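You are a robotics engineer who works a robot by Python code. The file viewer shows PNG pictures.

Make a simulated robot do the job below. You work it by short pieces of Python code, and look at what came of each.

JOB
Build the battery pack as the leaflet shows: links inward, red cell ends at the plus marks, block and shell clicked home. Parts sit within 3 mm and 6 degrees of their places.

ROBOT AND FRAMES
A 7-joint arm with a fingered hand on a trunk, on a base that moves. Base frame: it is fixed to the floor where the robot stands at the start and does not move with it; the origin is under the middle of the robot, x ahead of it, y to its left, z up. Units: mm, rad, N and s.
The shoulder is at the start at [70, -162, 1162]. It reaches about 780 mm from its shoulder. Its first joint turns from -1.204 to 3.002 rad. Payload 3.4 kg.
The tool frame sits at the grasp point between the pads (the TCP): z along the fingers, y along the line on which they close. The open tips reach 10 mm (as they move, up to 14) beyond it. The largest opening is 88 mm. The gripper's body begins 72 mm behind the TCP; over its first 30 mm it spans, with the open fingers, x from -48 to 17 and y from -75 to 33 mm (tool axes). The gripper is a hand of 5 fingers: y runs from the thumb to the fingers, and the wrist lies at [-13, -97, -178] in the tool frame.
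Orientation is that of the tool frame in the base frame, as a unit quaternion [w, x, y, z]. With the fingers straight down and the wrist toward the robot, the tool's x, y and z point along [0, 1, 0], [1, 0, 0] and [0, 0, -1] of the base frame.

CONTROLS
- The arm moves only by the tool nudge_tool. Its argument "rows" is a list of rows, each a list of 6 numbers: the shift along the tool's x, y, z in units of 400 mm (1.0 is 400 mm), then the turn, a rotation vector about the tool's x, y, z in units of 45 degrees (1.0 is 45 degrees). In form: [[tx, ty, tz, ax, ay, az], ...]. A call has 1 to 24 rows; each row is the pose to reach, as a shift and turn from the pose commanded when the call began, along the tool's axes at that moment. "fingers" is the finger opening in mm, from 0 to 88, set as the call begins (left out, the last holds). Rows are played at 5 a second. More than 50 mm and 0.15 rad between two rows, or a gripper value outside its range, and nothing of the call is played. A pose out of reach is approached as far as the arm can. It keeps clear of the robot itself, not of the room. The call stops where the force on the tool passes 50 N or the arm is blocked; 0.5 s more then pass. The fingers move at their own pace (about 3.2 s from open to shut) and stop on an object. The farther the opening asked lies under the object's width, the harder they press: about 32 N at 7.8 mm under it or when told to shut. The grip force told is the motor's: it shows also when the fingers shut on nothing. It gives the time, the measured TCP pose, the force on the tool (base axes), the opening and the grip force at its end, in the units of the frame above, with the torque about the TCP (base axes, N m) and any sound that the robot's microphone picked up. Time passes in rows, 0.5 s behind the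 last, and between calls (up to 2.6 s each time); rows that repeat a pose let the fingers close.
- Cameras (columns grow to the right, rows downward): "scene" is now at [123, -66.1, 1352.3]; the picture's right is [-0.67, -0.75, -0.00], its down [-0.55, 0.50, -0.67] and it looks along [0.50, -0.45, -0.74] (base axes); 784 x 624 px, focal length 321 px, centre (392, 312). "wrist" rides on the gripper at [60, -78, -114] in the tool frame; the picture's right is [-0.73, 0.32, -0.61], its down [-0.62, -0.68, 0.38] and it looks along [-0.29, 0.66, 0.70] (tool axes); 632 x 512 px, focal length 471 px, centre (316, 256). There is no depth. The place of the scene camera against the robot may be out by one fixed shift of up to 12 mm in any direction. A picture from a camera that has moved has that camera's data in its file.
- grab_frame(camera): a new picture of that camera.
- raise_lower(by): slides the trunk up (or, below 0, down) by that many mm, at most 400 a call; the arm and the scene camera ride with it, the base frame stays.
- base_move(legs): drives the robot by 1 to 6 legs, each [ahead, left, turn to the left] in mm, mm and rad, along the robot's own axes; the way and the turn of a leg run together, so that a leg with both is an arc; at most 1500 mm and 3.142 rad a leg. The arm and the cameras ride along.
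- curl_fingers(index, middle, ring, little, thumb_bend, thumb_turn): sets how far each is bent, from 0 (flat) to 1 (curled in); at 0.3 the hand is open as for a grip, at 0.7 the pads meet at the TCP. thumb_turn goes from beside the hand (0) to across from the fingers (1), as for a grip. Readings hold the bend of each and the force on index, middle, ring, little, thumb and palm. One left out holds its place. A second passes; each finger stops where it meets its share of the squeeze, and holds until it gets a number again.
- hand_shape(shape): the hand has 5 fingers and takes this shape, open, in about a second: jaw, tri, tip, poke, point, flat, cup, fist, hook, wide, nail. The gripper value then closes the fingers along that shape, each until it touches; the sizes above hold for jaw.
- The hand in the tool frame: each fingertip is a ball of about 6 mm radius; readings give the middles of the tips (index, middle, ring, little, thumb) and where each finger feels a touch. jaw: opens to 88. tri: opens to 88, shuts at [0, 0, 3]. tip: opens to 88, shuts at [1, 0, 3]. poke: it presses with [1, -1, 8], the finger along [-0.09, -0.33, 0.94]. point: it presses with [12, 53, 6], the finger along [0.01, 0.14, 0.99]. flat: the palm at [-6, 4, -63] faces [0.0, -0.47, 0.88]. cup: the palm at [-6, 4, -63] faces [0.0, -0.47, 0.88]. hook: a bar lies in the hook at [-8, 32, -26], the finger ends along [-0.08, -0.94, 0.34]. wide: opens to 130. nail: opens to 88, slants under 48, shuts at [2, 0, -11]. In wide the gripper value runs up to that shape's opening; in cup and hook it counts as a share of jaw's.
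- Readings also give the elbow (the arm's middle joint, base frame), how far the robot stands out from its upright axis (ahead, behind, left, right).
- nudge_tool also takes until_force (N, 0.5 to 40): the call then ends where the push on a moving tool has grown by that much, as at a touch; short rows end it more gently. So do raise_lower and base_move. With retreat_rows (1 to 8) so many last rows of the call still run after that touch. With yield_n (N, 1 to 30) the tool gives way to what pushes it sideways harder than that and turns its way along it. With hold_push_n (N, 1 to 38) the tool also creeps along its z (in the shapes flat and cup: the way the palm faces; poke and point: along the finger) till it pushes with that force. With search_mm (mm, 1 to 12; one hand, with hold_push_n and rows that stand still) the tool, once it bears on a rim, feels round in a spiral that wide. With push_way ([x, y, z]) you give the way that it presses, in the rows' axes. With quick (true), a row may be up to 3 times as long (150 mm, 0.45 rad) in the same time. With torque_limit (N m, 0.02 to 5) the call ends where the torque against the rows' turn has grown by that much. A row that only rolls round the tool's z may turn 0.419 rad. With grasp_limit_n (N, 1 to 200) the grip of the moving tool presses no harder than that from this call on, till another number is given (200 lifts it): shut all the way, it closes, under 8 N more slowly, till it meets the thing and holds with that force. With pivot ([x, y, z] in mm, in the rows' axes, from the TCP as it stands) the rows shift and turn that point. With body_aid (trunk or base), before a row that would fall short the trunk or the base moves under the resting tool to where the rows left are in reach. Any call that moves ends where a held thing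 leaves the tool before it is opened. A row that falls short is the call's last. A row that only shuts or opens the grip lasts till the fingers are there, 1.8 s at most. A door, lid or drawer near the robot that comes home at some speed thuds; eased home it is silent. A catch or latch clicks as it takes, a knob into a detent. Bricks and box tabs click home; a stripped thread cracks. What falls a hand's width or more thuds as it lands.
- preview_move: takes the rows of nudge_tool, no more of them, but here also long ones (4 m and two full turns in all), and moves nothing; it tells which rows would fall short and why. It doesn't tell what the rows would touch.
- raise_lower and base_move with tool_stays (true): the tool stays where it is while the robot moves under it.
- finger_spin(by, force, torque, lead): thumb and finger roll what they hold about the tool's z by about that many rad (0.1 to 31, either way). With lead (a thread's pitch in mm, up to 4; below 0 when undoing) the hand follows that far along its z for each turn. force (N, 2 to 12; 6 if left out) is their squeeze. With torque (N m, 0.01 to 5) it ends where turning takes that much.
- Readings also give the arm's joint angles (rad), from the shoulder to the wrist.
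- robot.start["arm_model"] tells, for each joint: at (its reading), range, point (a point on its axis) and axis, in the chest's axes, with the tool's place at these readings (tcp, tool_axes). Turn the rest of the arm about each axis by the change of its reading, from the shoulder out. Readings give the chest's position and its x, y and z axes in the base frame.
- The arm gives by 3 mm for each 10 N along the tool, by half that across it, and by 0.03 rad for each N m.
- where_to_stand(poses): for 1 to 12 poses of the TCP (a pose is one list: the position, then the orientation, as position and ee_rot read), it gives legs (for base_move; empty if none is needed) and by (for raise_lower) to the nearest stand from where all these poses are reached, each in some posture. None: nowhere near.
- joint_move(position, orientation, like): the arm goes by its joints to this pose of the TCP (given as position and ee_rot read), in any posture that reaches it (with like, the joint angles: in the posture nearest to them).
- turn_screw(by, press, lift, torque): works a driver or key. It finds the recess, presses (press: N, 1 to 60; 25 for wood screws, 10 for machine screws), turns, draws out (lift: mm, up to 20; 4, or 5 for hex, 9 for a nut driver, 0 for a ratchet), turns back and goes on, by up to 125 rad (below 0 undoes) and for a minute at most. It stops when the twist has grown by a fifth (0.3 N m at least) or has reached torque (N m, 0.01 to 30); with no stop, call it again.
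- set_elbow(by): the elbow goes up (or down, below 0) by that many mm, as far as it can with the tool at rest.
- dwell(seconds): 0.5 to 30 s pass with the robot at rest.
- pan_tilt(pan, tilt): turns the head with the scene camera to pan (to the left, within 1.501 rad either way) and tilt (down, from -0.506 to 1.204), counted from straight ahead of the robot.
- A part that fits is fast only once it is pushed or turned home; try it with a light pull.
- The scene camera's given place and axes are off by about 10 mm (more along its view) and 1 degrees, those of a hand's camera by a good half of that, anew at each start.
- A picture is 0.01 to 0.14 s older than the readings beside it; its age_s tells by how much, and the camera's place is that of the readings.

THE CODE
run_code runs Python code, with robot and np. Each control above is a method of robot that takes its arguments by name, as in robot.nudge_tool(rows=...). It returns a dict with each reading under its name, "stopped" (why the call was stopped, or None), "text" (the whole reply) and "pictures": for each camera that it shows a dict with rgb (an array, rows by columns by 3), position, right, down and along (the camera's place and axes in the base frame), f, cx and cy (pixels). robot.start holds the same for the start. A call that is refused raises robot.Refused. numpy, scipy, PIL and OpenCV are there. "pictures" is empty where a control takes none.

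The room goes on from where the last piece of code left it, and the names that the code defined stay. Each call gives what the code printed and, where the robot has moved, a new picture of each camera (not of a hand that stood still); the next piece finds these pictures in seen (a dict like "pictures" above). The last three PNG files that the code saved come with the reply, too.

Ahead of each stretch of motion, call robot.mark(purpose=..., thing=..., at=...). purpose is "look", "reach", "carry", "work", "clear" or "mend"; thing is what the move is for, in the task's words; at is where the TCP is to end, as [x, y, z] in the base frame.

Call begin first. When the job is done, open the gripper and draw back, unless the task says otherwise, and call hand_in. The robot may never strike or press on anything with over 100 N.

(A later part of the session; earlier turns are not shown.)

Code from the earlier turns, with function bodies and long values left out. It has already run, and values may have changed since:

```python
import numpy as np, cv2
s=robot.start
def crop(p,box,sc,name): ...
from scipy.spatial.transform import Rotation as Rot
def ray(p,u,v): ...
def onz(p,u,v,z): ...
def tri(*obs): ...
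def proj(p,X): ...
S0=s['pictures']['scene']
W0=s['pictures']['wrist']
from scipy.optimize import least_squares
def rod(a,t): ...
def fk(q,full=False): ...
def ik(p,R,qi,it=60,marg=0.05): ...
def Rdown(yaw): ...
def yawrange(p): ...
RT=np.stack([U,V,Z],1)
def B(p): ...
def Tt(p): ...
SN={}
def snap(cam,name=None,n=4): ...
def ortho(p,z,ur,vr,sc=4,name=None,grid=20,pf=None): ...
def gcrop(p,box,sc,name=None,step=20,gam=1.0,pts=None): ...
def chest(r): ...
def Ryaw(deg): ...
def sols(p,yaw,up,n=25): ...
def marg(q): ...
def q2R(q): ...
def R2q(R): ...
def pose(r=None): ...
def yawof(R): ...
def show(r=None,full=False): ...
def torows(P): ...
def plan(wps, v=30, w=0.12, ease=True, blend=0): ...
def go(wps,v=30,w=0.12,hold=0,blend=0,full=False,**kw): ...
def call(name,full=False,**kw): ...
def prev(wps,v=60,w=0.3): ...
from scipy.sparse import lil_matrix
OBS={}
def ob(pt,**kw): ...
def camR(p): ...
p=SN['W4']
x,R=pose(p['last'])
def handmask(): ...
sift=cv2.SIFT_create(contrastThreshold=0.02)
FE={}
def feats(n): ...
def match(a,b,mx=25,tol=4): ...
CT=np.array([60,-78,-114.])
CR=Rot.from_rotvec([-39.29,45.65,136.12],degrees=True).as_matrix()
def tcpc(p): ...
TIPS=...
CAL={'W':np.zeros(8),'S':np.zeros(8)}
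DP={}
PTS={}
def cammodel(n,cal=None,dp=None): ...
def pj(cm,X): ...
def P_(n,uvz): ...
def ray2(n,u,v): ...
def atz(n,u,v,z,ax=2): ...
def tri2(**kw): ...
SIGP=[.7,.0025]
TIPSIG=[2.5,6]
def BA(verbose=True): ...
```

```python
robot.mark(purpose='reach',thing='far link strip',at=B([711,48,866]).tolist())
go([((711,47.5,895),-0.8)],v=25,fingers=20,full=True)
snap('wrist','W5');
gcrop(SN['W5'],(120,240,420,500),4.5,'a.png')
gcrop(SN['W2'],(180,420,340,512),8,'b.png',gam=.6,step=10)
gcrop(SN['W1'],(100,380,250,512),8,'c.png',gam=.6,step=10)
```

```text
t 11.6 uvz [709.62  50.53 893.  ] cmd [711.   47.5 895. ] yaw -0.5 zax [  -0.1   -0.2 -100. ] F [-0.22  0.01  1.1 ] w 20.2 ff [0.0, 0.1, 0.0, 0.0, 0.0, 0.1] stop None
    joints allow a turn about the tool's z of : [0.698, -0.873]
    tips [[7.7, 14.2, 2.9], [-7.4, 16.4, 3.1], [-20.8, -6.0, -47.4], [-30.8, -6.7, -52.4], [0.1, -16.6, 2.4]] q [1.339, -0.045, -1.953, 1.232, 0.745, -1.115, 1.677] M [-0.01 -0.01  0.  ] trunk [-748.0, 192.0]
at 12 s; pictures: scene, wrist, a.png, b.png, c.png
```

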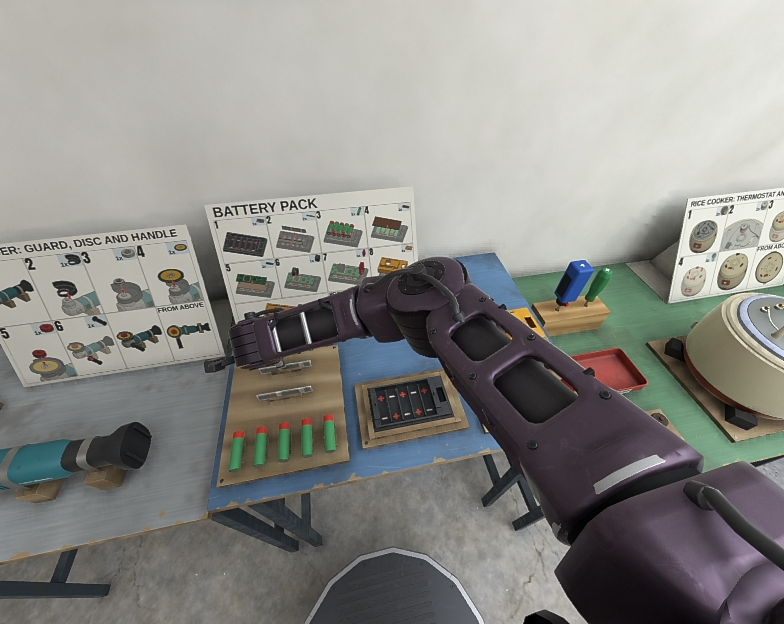

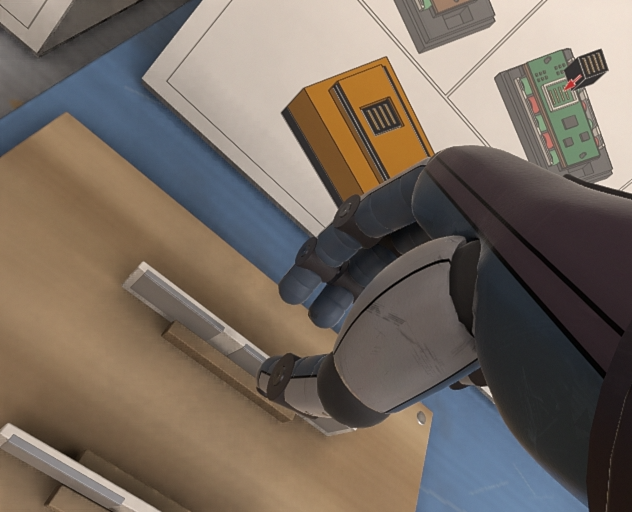

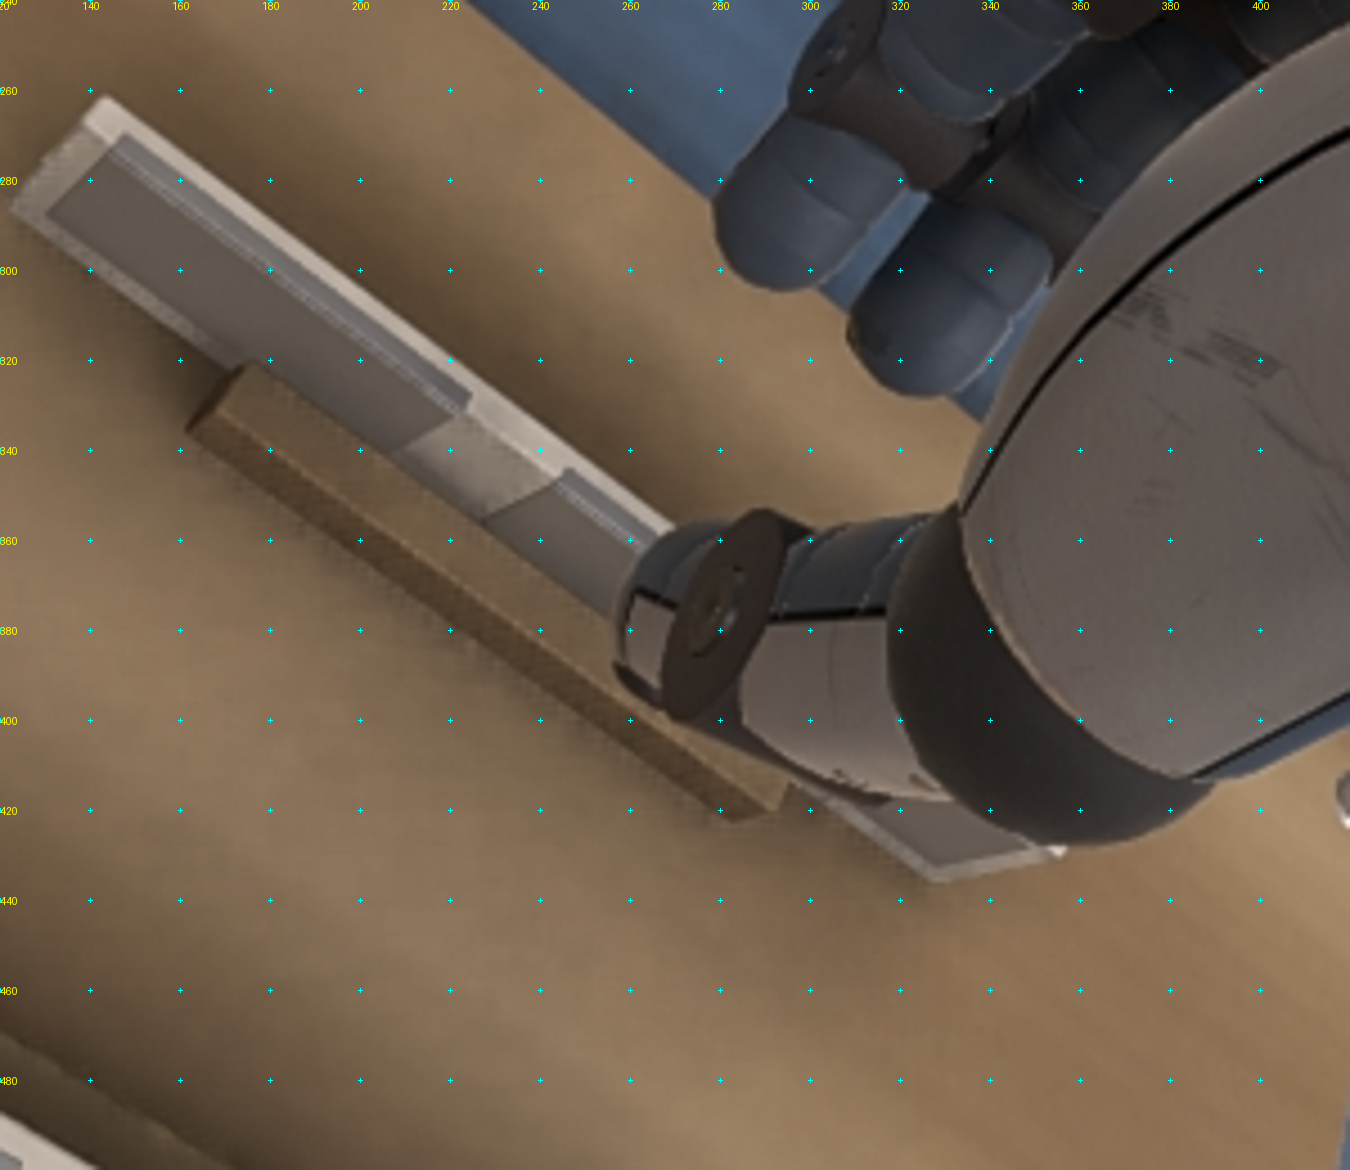

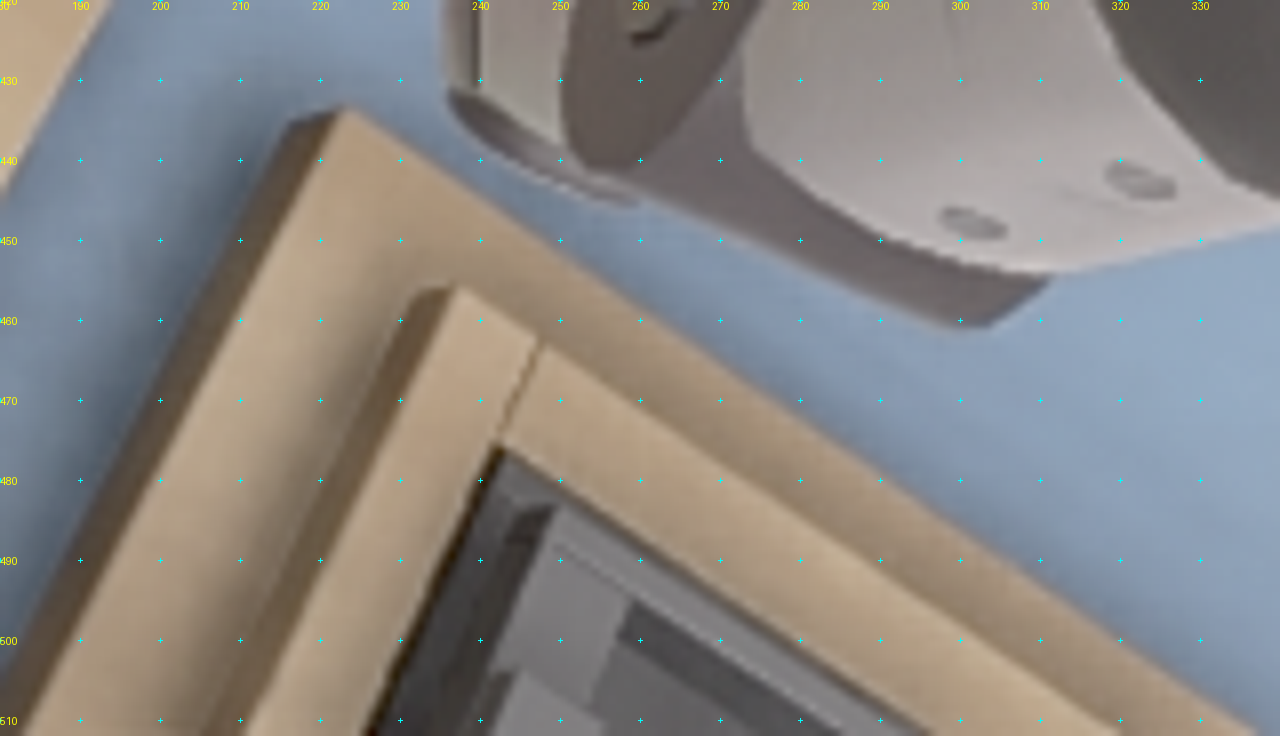

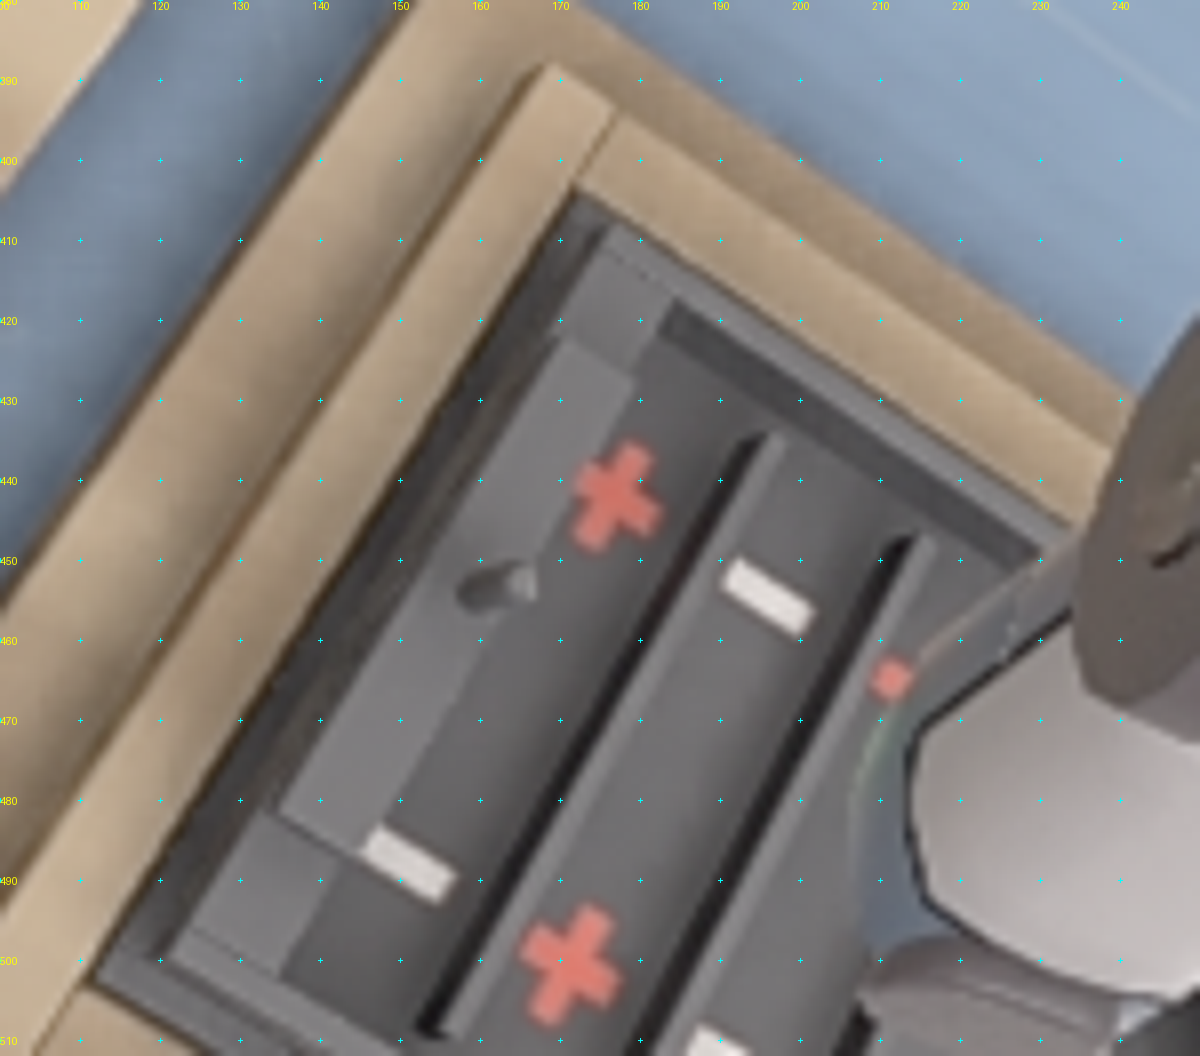

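```python
ob('fL',W5=(143.2,260.8));ob('fLb',W5=(121.7,286.3));ob('fRb',W5=(327.3,436.3));ob('screwFR',W5=(421.7,417));ob('nL',W5=(9.5,423));ob('bcR',W5=(433,412.5))
ob('fixFL',W1=(158.5,371),W2=(223.3,433.3));ob('frameFL',W1=(168.8,387.8),W2=(237.2,455.6));ob('frameFLin',W1=(171.8,403),W2=(242.2,475.3))
ob('wallFLout',W1=(176.3,408.2),W2=(249.5,483.2));ob('wallFLin',W1=(184.5,417.3),W2=(259,495));ob('ledgeFLo',W1=(170,422),W2=(244.5,503.8));ob('ledgeFLi',W1=(179.3,427.5),W2=(255.5,510.3))
TIPS+=[('W5',0,(293.7,289.3)),('W5',1,(323.8,312.3))]
match('W4','W5');match('W3','W5')
BA()
print(Tt(tcpc(SN['W5'])[0]))
zt=PTS['fL'][2]
print('top face',atz('W5',138.2,266.7,zt),atz('W5',143.2,260.8,zt),atz('W5',270,357.5,zt),atz('W5',355.5,430.3,zt),atz('W5',243.5,346.5,zt))
zw=PTS['wallFLin'][2];zf=PTS['p1'][2]
print('rib top far',atz('W1',197,434.3,zw-2),'rib bottom',atz('W1',192.5,435,zf),'near bottom',atz('W1',151.5,509,zf),'wall base',atz('W1',182,421.5,zf),'near in',atz('W1',134.7,502,zw))
```

```text
W4 W5 25
W3 W5 17
cost 224 m 1090 it 32
W [ 5.32  3.76 -7.22  0.54  0.05  0.08 -0.22  0.18] sd [0.76 0.86 2.68 0.26 0.22 0.31 0.47 0.44]
S [ 5.18  2.84 12.61  0.03  0.62  0.57  0.11  0.17]
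S0 [-0.18  0.42  0.  ] [-0.    0.01 -0.02]
S1 [ 0.36 -0.63 -0.32] [0.   0.01 0.01]
S3 [ 0.01  0.06 -0.  ] [ 0.   -0.02 -0.02]
W0 [-0.01 -0.   -0.  ] [-0.  0. -0.]
W1 [0.42 0.09 0.09] [-0.08 -0.09  0.05]
W2 [ 0.24 -0.08 -0.03] [ 0.03 -0.02 -0.06]
W3 [-0.87  0.31 -0.02] [-0.01  0.09  0.11]
W4 [ 0.2  -0.36  0.26] [ 0.09  0.23 -0.01]
W5 [-0.    0.06 -0.27] [ 0.01 -0.24 -0.06]
fL [713.25 100.4  868.57] sd [1.6 1.6 2.6] res 0.3
fR [711.33  -3.97 868.88] sd [2.4 2.1 4.5] res 0.0
fLb [710.89 100.02 849.67] sd [1.6 1.7 2.7] res 1.4
fRb [708.97  -3.62 849.99] sd [1.4 1.7 2.2] res 0.5
nL [653.22 100.95 868.31] sd [1.4 1.6 2.6] res 0.5
nR [651.53  -3.21 868.38] sd [1.4 1.7 2.3] res 0.1
nRb [648.59  -2.97 851.  ] sd [1.4 1.8 2.4] res 0.2
screwFR [746.49 -53.99 850.35] sd [1.5 1.8 2.3] res 0.4
screwNL [513.67 153.23 851.88] sd [3.9 2.4 6.5] res 0.1
bcR [754.02 -62.18 849.47] sd [1.6 1.8 2.3] res 0.4
fl2 [709.59  20.59 869.1 ] sd [1.5 1.7 2.4] res 0.1
nl2 [649.58  21.13 869.32] sd [1.4 1.7 2.4] res 0.6
p1 [ 602.73 -133.34  856.11] sd [1.8 2.3 4.3] res 0.1
p2 [ 561.79 -153.9   856.34] sd [1.7 2.4 4.5] res 0.2
m1 [ 562.17 -133.23  855.81] sd [1.7 2.3 4.4] res 0.4
m2 [ 602.51 -154.64  856.36] sd [1.8 2.5 4.4] res 0.1
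fixFL [648.18 -86.4  849.12] sd [1.8 2.6 4.9] res 0.0
frameFL [ 637.92 -101.46  856.08] sd [1.8 2.6 4.7] res 0.1
frameFLin [ 627.65 -110.81  857.79] sd [1.7 2.6 4.6] res 0.0
wallFLout [ 623.32 -114.76  865.81] sd [1.7 2.6 4.5] res 0.1
wallFLin [ 620.17 -125.21  866.32] sd [1.7 2.7 4.5] res 0.3
ledgeFLo [ 608.84 -114.69  871.26] sd [1.6 2.5 4.3] res 0.0
ledgeFLi [ 608.9  -124.07  872.  ] sd [1.6 2.6 4.3] res 0.1
[710.79  48.24 893.98]
top face [710.33 100.52 868.57] [713.25 100.47 868.57] [712.15  43.37 868.57] [708.56  -3.04 868.57] [709.37  54.61 868.57]
rib top far [ 614.79 -143.76  864.32] rib bottom [ 614.85 -143.03  856.11] near bottom [ 549.54 -142.28  856.11] wall base [ 619.65 -128.17  856.11] near in [ 546.23 -124.1   866.32]
at 12 s; pictures: none, as the robot has not moved
```

```python
def look(n,box=None,sc=4,gam=1.0,step=20,fn='a.png'):
    p=snap('wrist',n);x,R=tcpc(p);print(n,'camTCP',Tt(x),'yaw %.2f'%yawof(R),'zax',(RT.T@R[:,2]*100).round(1))
    if box:gcrop(p,box,sc,fn,step=step,gam=gam)
go([((710.8,47.5,869),-1.0)],v=12)
look('W6',(150,220,420,450),4.5)
```

```text
t 12.7 uvz [708.86  48.78 866.9 ] cmd [710.8  47.5 869. ] yaw -1.0 zax [  -0.4    0.1 -100. ] F [ 0.13 -0.05  1.  ] w 20.2 ff [0.0, 0.0, 0.0, 0.0, 0.0, 0.1] stop None
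    joints allow a turn about the tool's z of : [0.698, -0.873]
W6 camTCP [709.53  47.96 868.15] yaw -0.99 zax [  -0.    -0.3 -100. ]
at 13 s; pictures: scene, wrist, a.png
```

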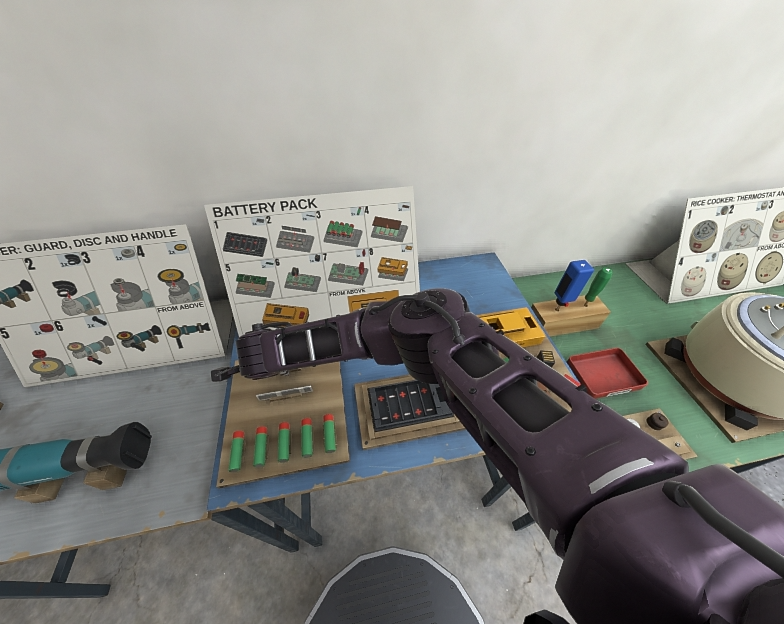

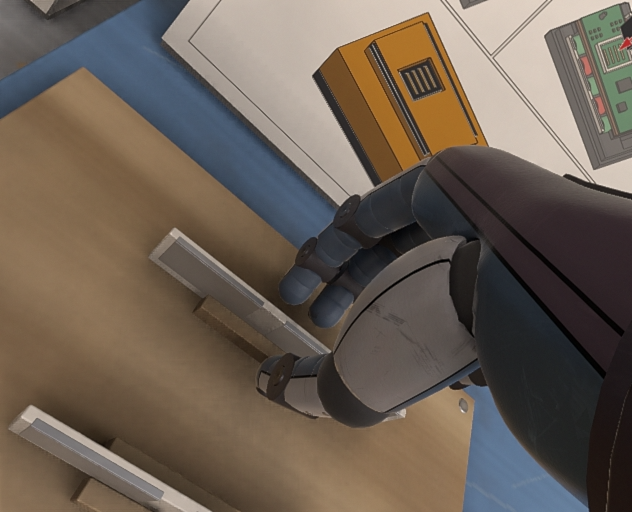

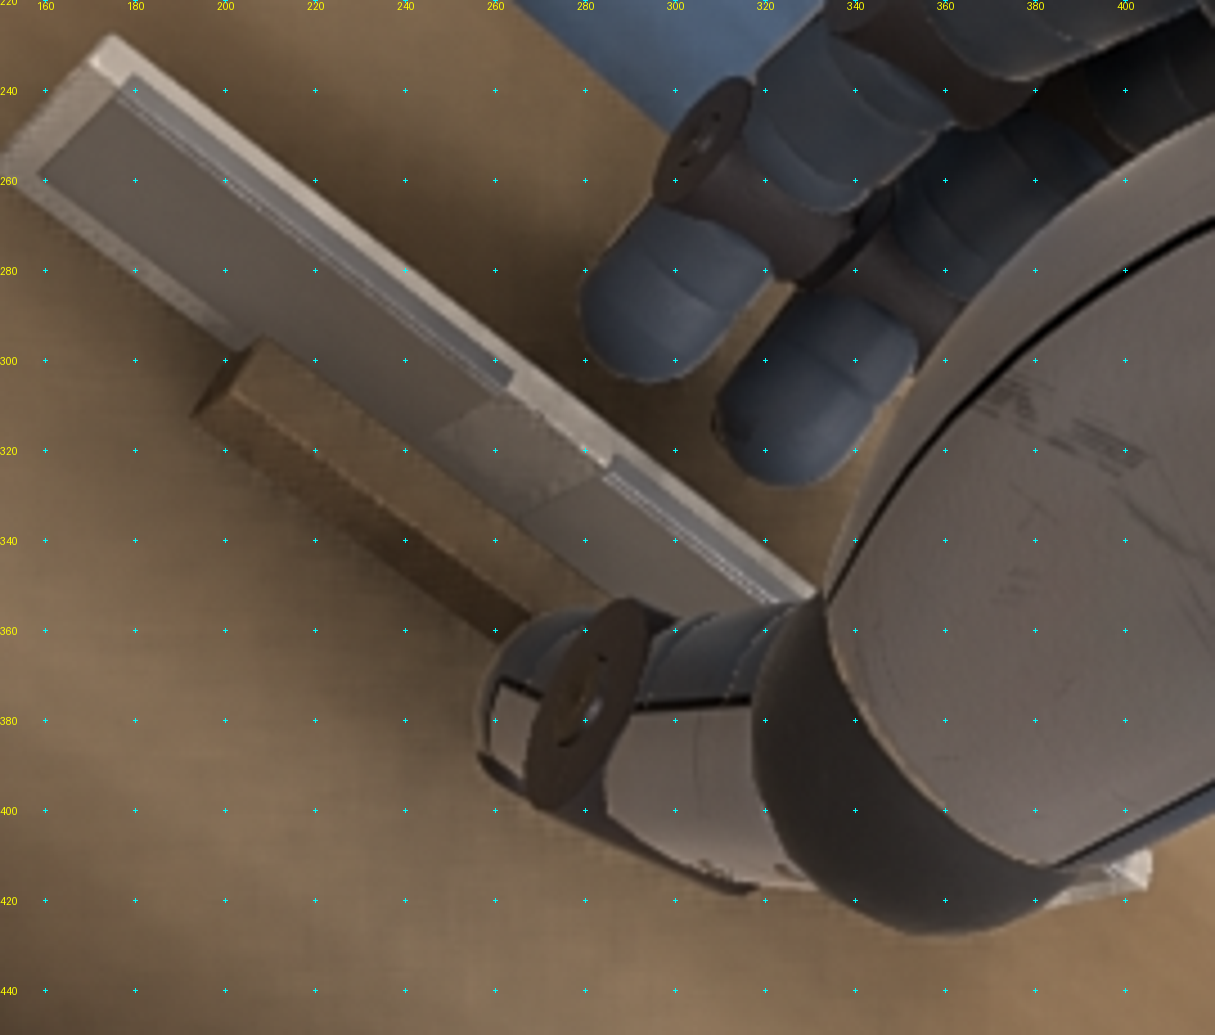

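```python
go([((711.2,47.5,868.3),-1.0)],fingers=0,grasp_limit_n=12,hold=4,full=True)
look('W7',(140,210,420,450),4.5)
```

```text
t 14.9 uvz [709.21  48.49 869.2 ] cmd [711.2  47.5 868.3] yaw -0.9 zax [  -0.2    0.1 -100. ] F [-0.83  0.4   3.9 ] w 2.7 ff [4.8, 6.5, 0.1, 0.1, 11.0, 0.0] stop None
    mean force : [0.14, 0.5, 3.87]
    touch : [[6.7, 0.9, 2.2], [-6.6, 6.3, 9.2], None, None, [-0.5, -6.5, 6.4]]
    joints allow a turn about the tool's z of : [0.698, -0.873]
    tips [[7.0, 3.5, 2.4], [-8.1, 7.7, 4.0], [-21.3, -5.6, -52.9], [-29.9, -4.8, -57.8], [-1.2, -7.0, 2.2]] q [1.197, -0.04, -1.82, 1.154, 0.609, -1.138, 1.59] M [-0.01  0.01  0.03] trunk [-748.0, 192.0]
W7 camTCP [710.88  48.8  868.36] yaw -0.80 zax [   0.1    0.  -100. ]
at 15 s; pictures: scene, wrist, a.png
```

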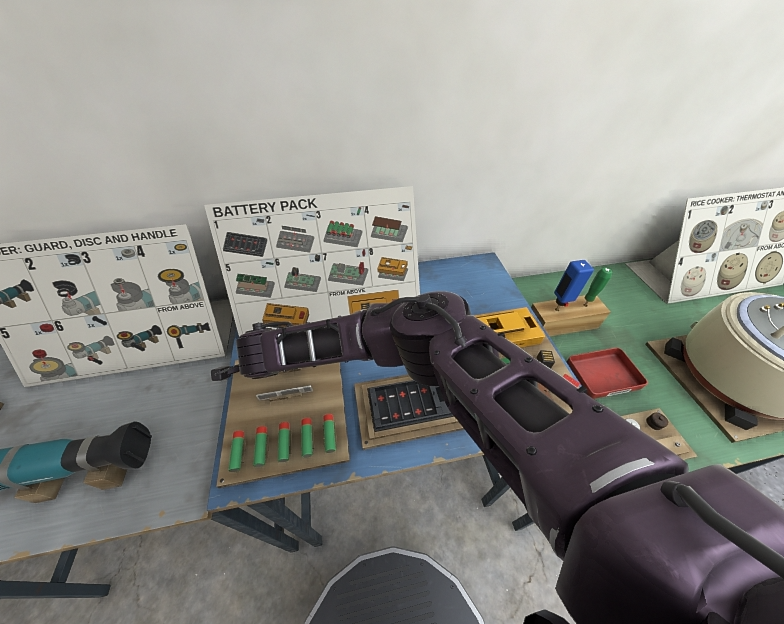

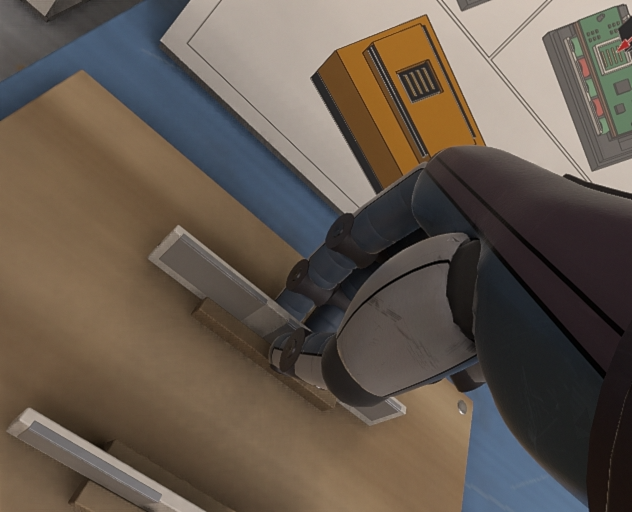

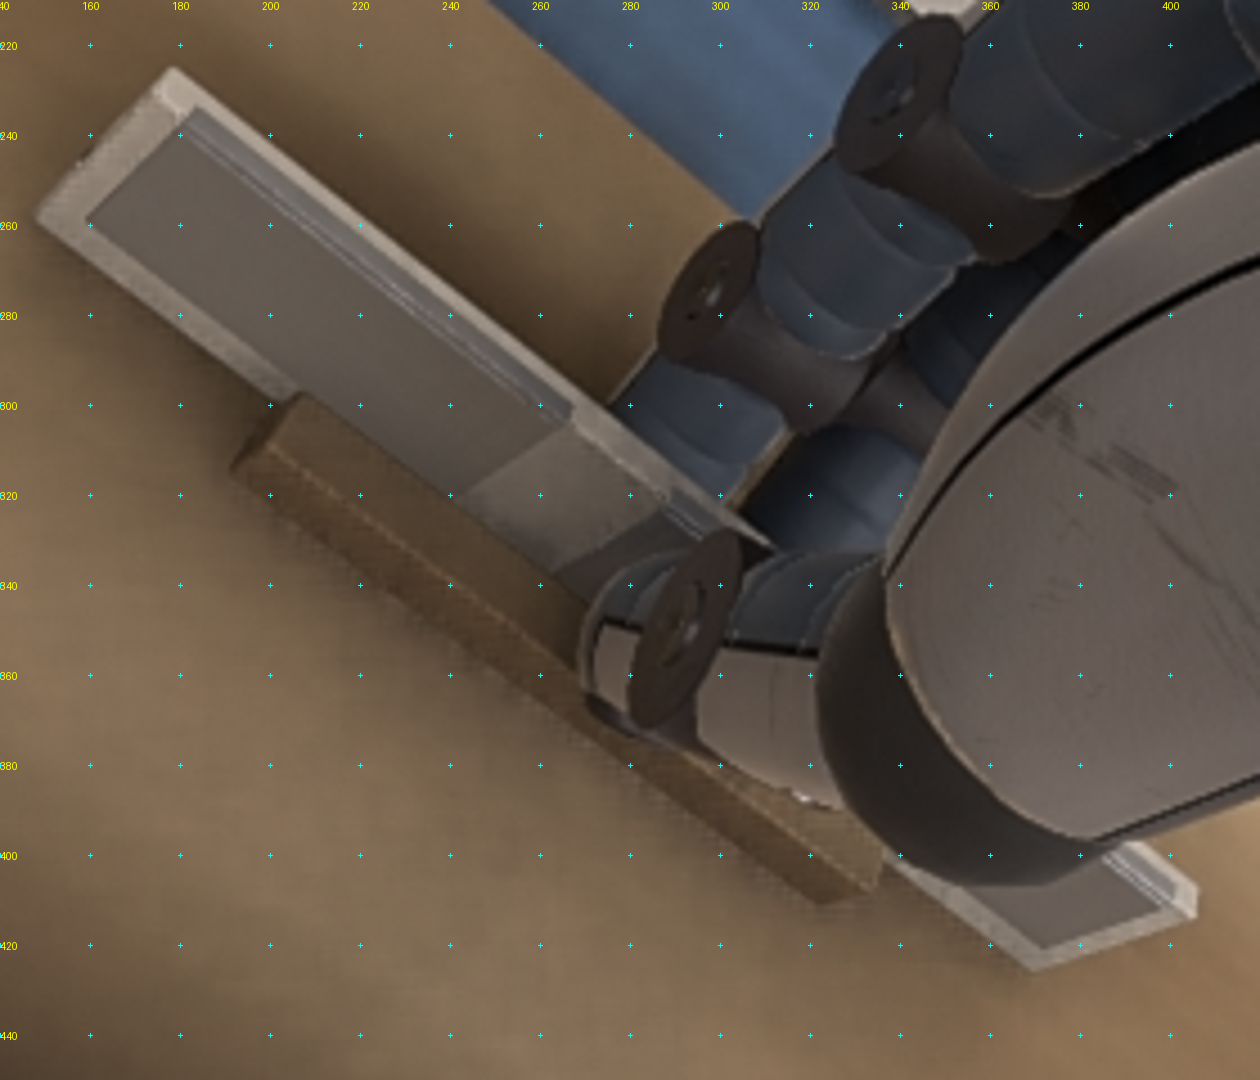

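```python
robot.mark(purpose='carry',thing='far link strip',at=B([616,-177,874]).tolist())
go([((711.2,47.5,871.5),-1.0)],v=2,hold=3,full=True)
look('W8',(140,210,420,450),4.5)
```

```text
t 16.0 uvz [710.05  49.3  869.4 ] cmd [711.2  47.5 871.5] yaw -1.0 zax [  -0.2    0.1 -100. ] F [ 0.11 -0.5  -0.7 ] w 2.8 ff [5.1, 4.2, 0.0, 0.1, 9.3, 0.0] stop None
    mean force : [0.54, -0.11, -0.63]
    touch : [[5.9, 1.3, 1.7], [-7.7, 2.2, 1.6], None, None, [-1.6, -2.3, 1.8]]
    joints allow a turn about the tool's z of : [0.698, -0.873]
    tips [[6.3, 4.8, 2.7], [-7.9, 5.7, 2.9], [-21.5, -4.2, -55.0], [-31.3, -5.2, -59.1], [-0.2, -6.6, 1.3]] q [1.159, -0.03, -1.747, 1.162, 0.56, -1.171, 1.545] M [0.   0.   0.01] trunk [-748.0, 192.0]
W8 camTCP [710.76  47.24 869.62] yaw -0.97 zax [  -0.    -0.1 -100. ]
at 16 s; pictures: scene, wrist, a.png
```

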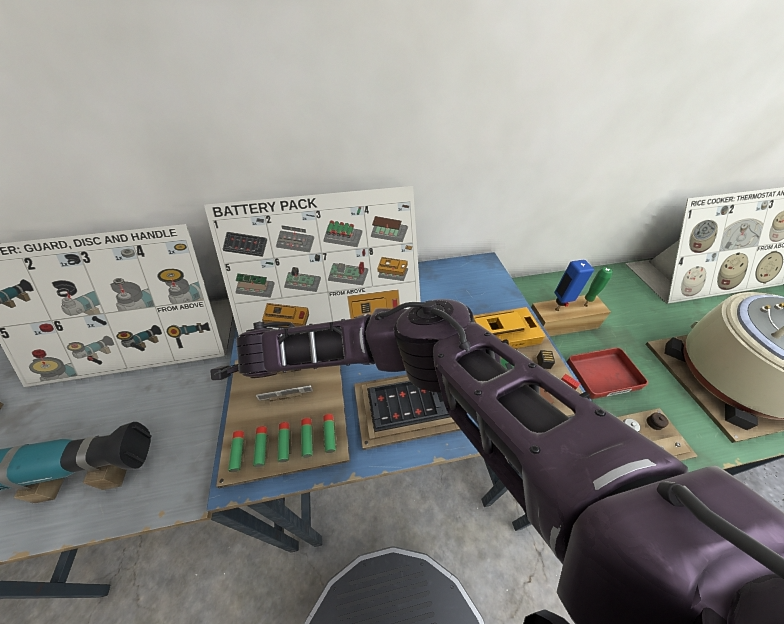

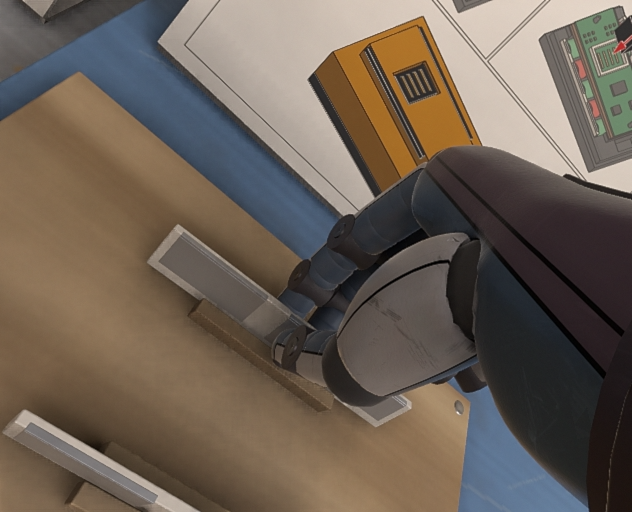

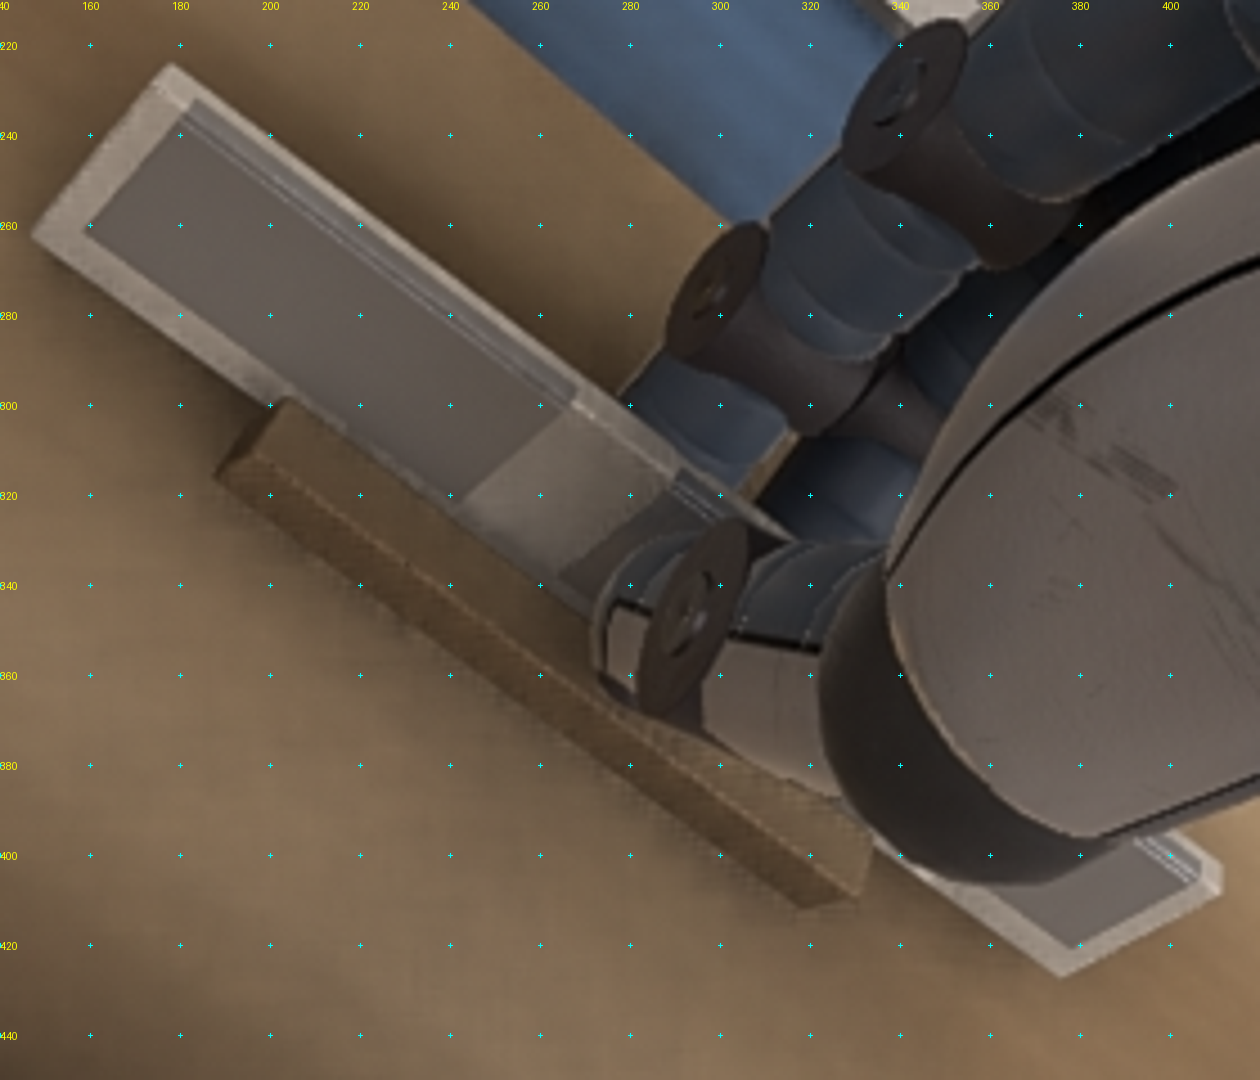

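```python
go([((711.2,47.5,900),-1.0),((690,10,935),-1),((590,-170,950),-1)],v=25,blend=.7,full=True)
look('W9',(130,200,430,450),4.5)
gcrop(SN['W9'],(0,270,400,512),3.5,'b.png',gam=.65)
```

```text
t 19.1 uvz [ 586.06 -167.93  948.7 ] cmd [ 590. -170.  950.] yaw -0.9 zax [  -0.2    0.1 -100. ] F [ 0.04 -0.09  0.7 ] w 2.8 ff [5.3, 4.5, 0.0, 0.0, 9.9, 0.0] stop None
    touch : [[7.5, 1.0, 2.6], [-7.1, 1.8, 1.9], None, None, [0.1, -2.0, 1.4]]
    joints allow a turn about the tool's z of : [1.222, -1.047]
    tips [[7.2, 4.0, 3.2], [-7.9, 5.7, 2.9], [-21.5, -4.2, -55.0], [-31.3, -5.2, -59.1], [-0.2, -6.6, 1.3]] q [1.59, 0.703, -2.183, 2.288, 0.489, -1.29, 1.946] M [ 0.    0.   -0.03] trunk [-748.0, 192.0]
W9 camTCP [ 588.64 -170.32  947.6 ] yaw -0.90 zax [  -0.1    0.1 -100. ]
at 19 s; pictures: scene, wrist, a.png, b.png
```

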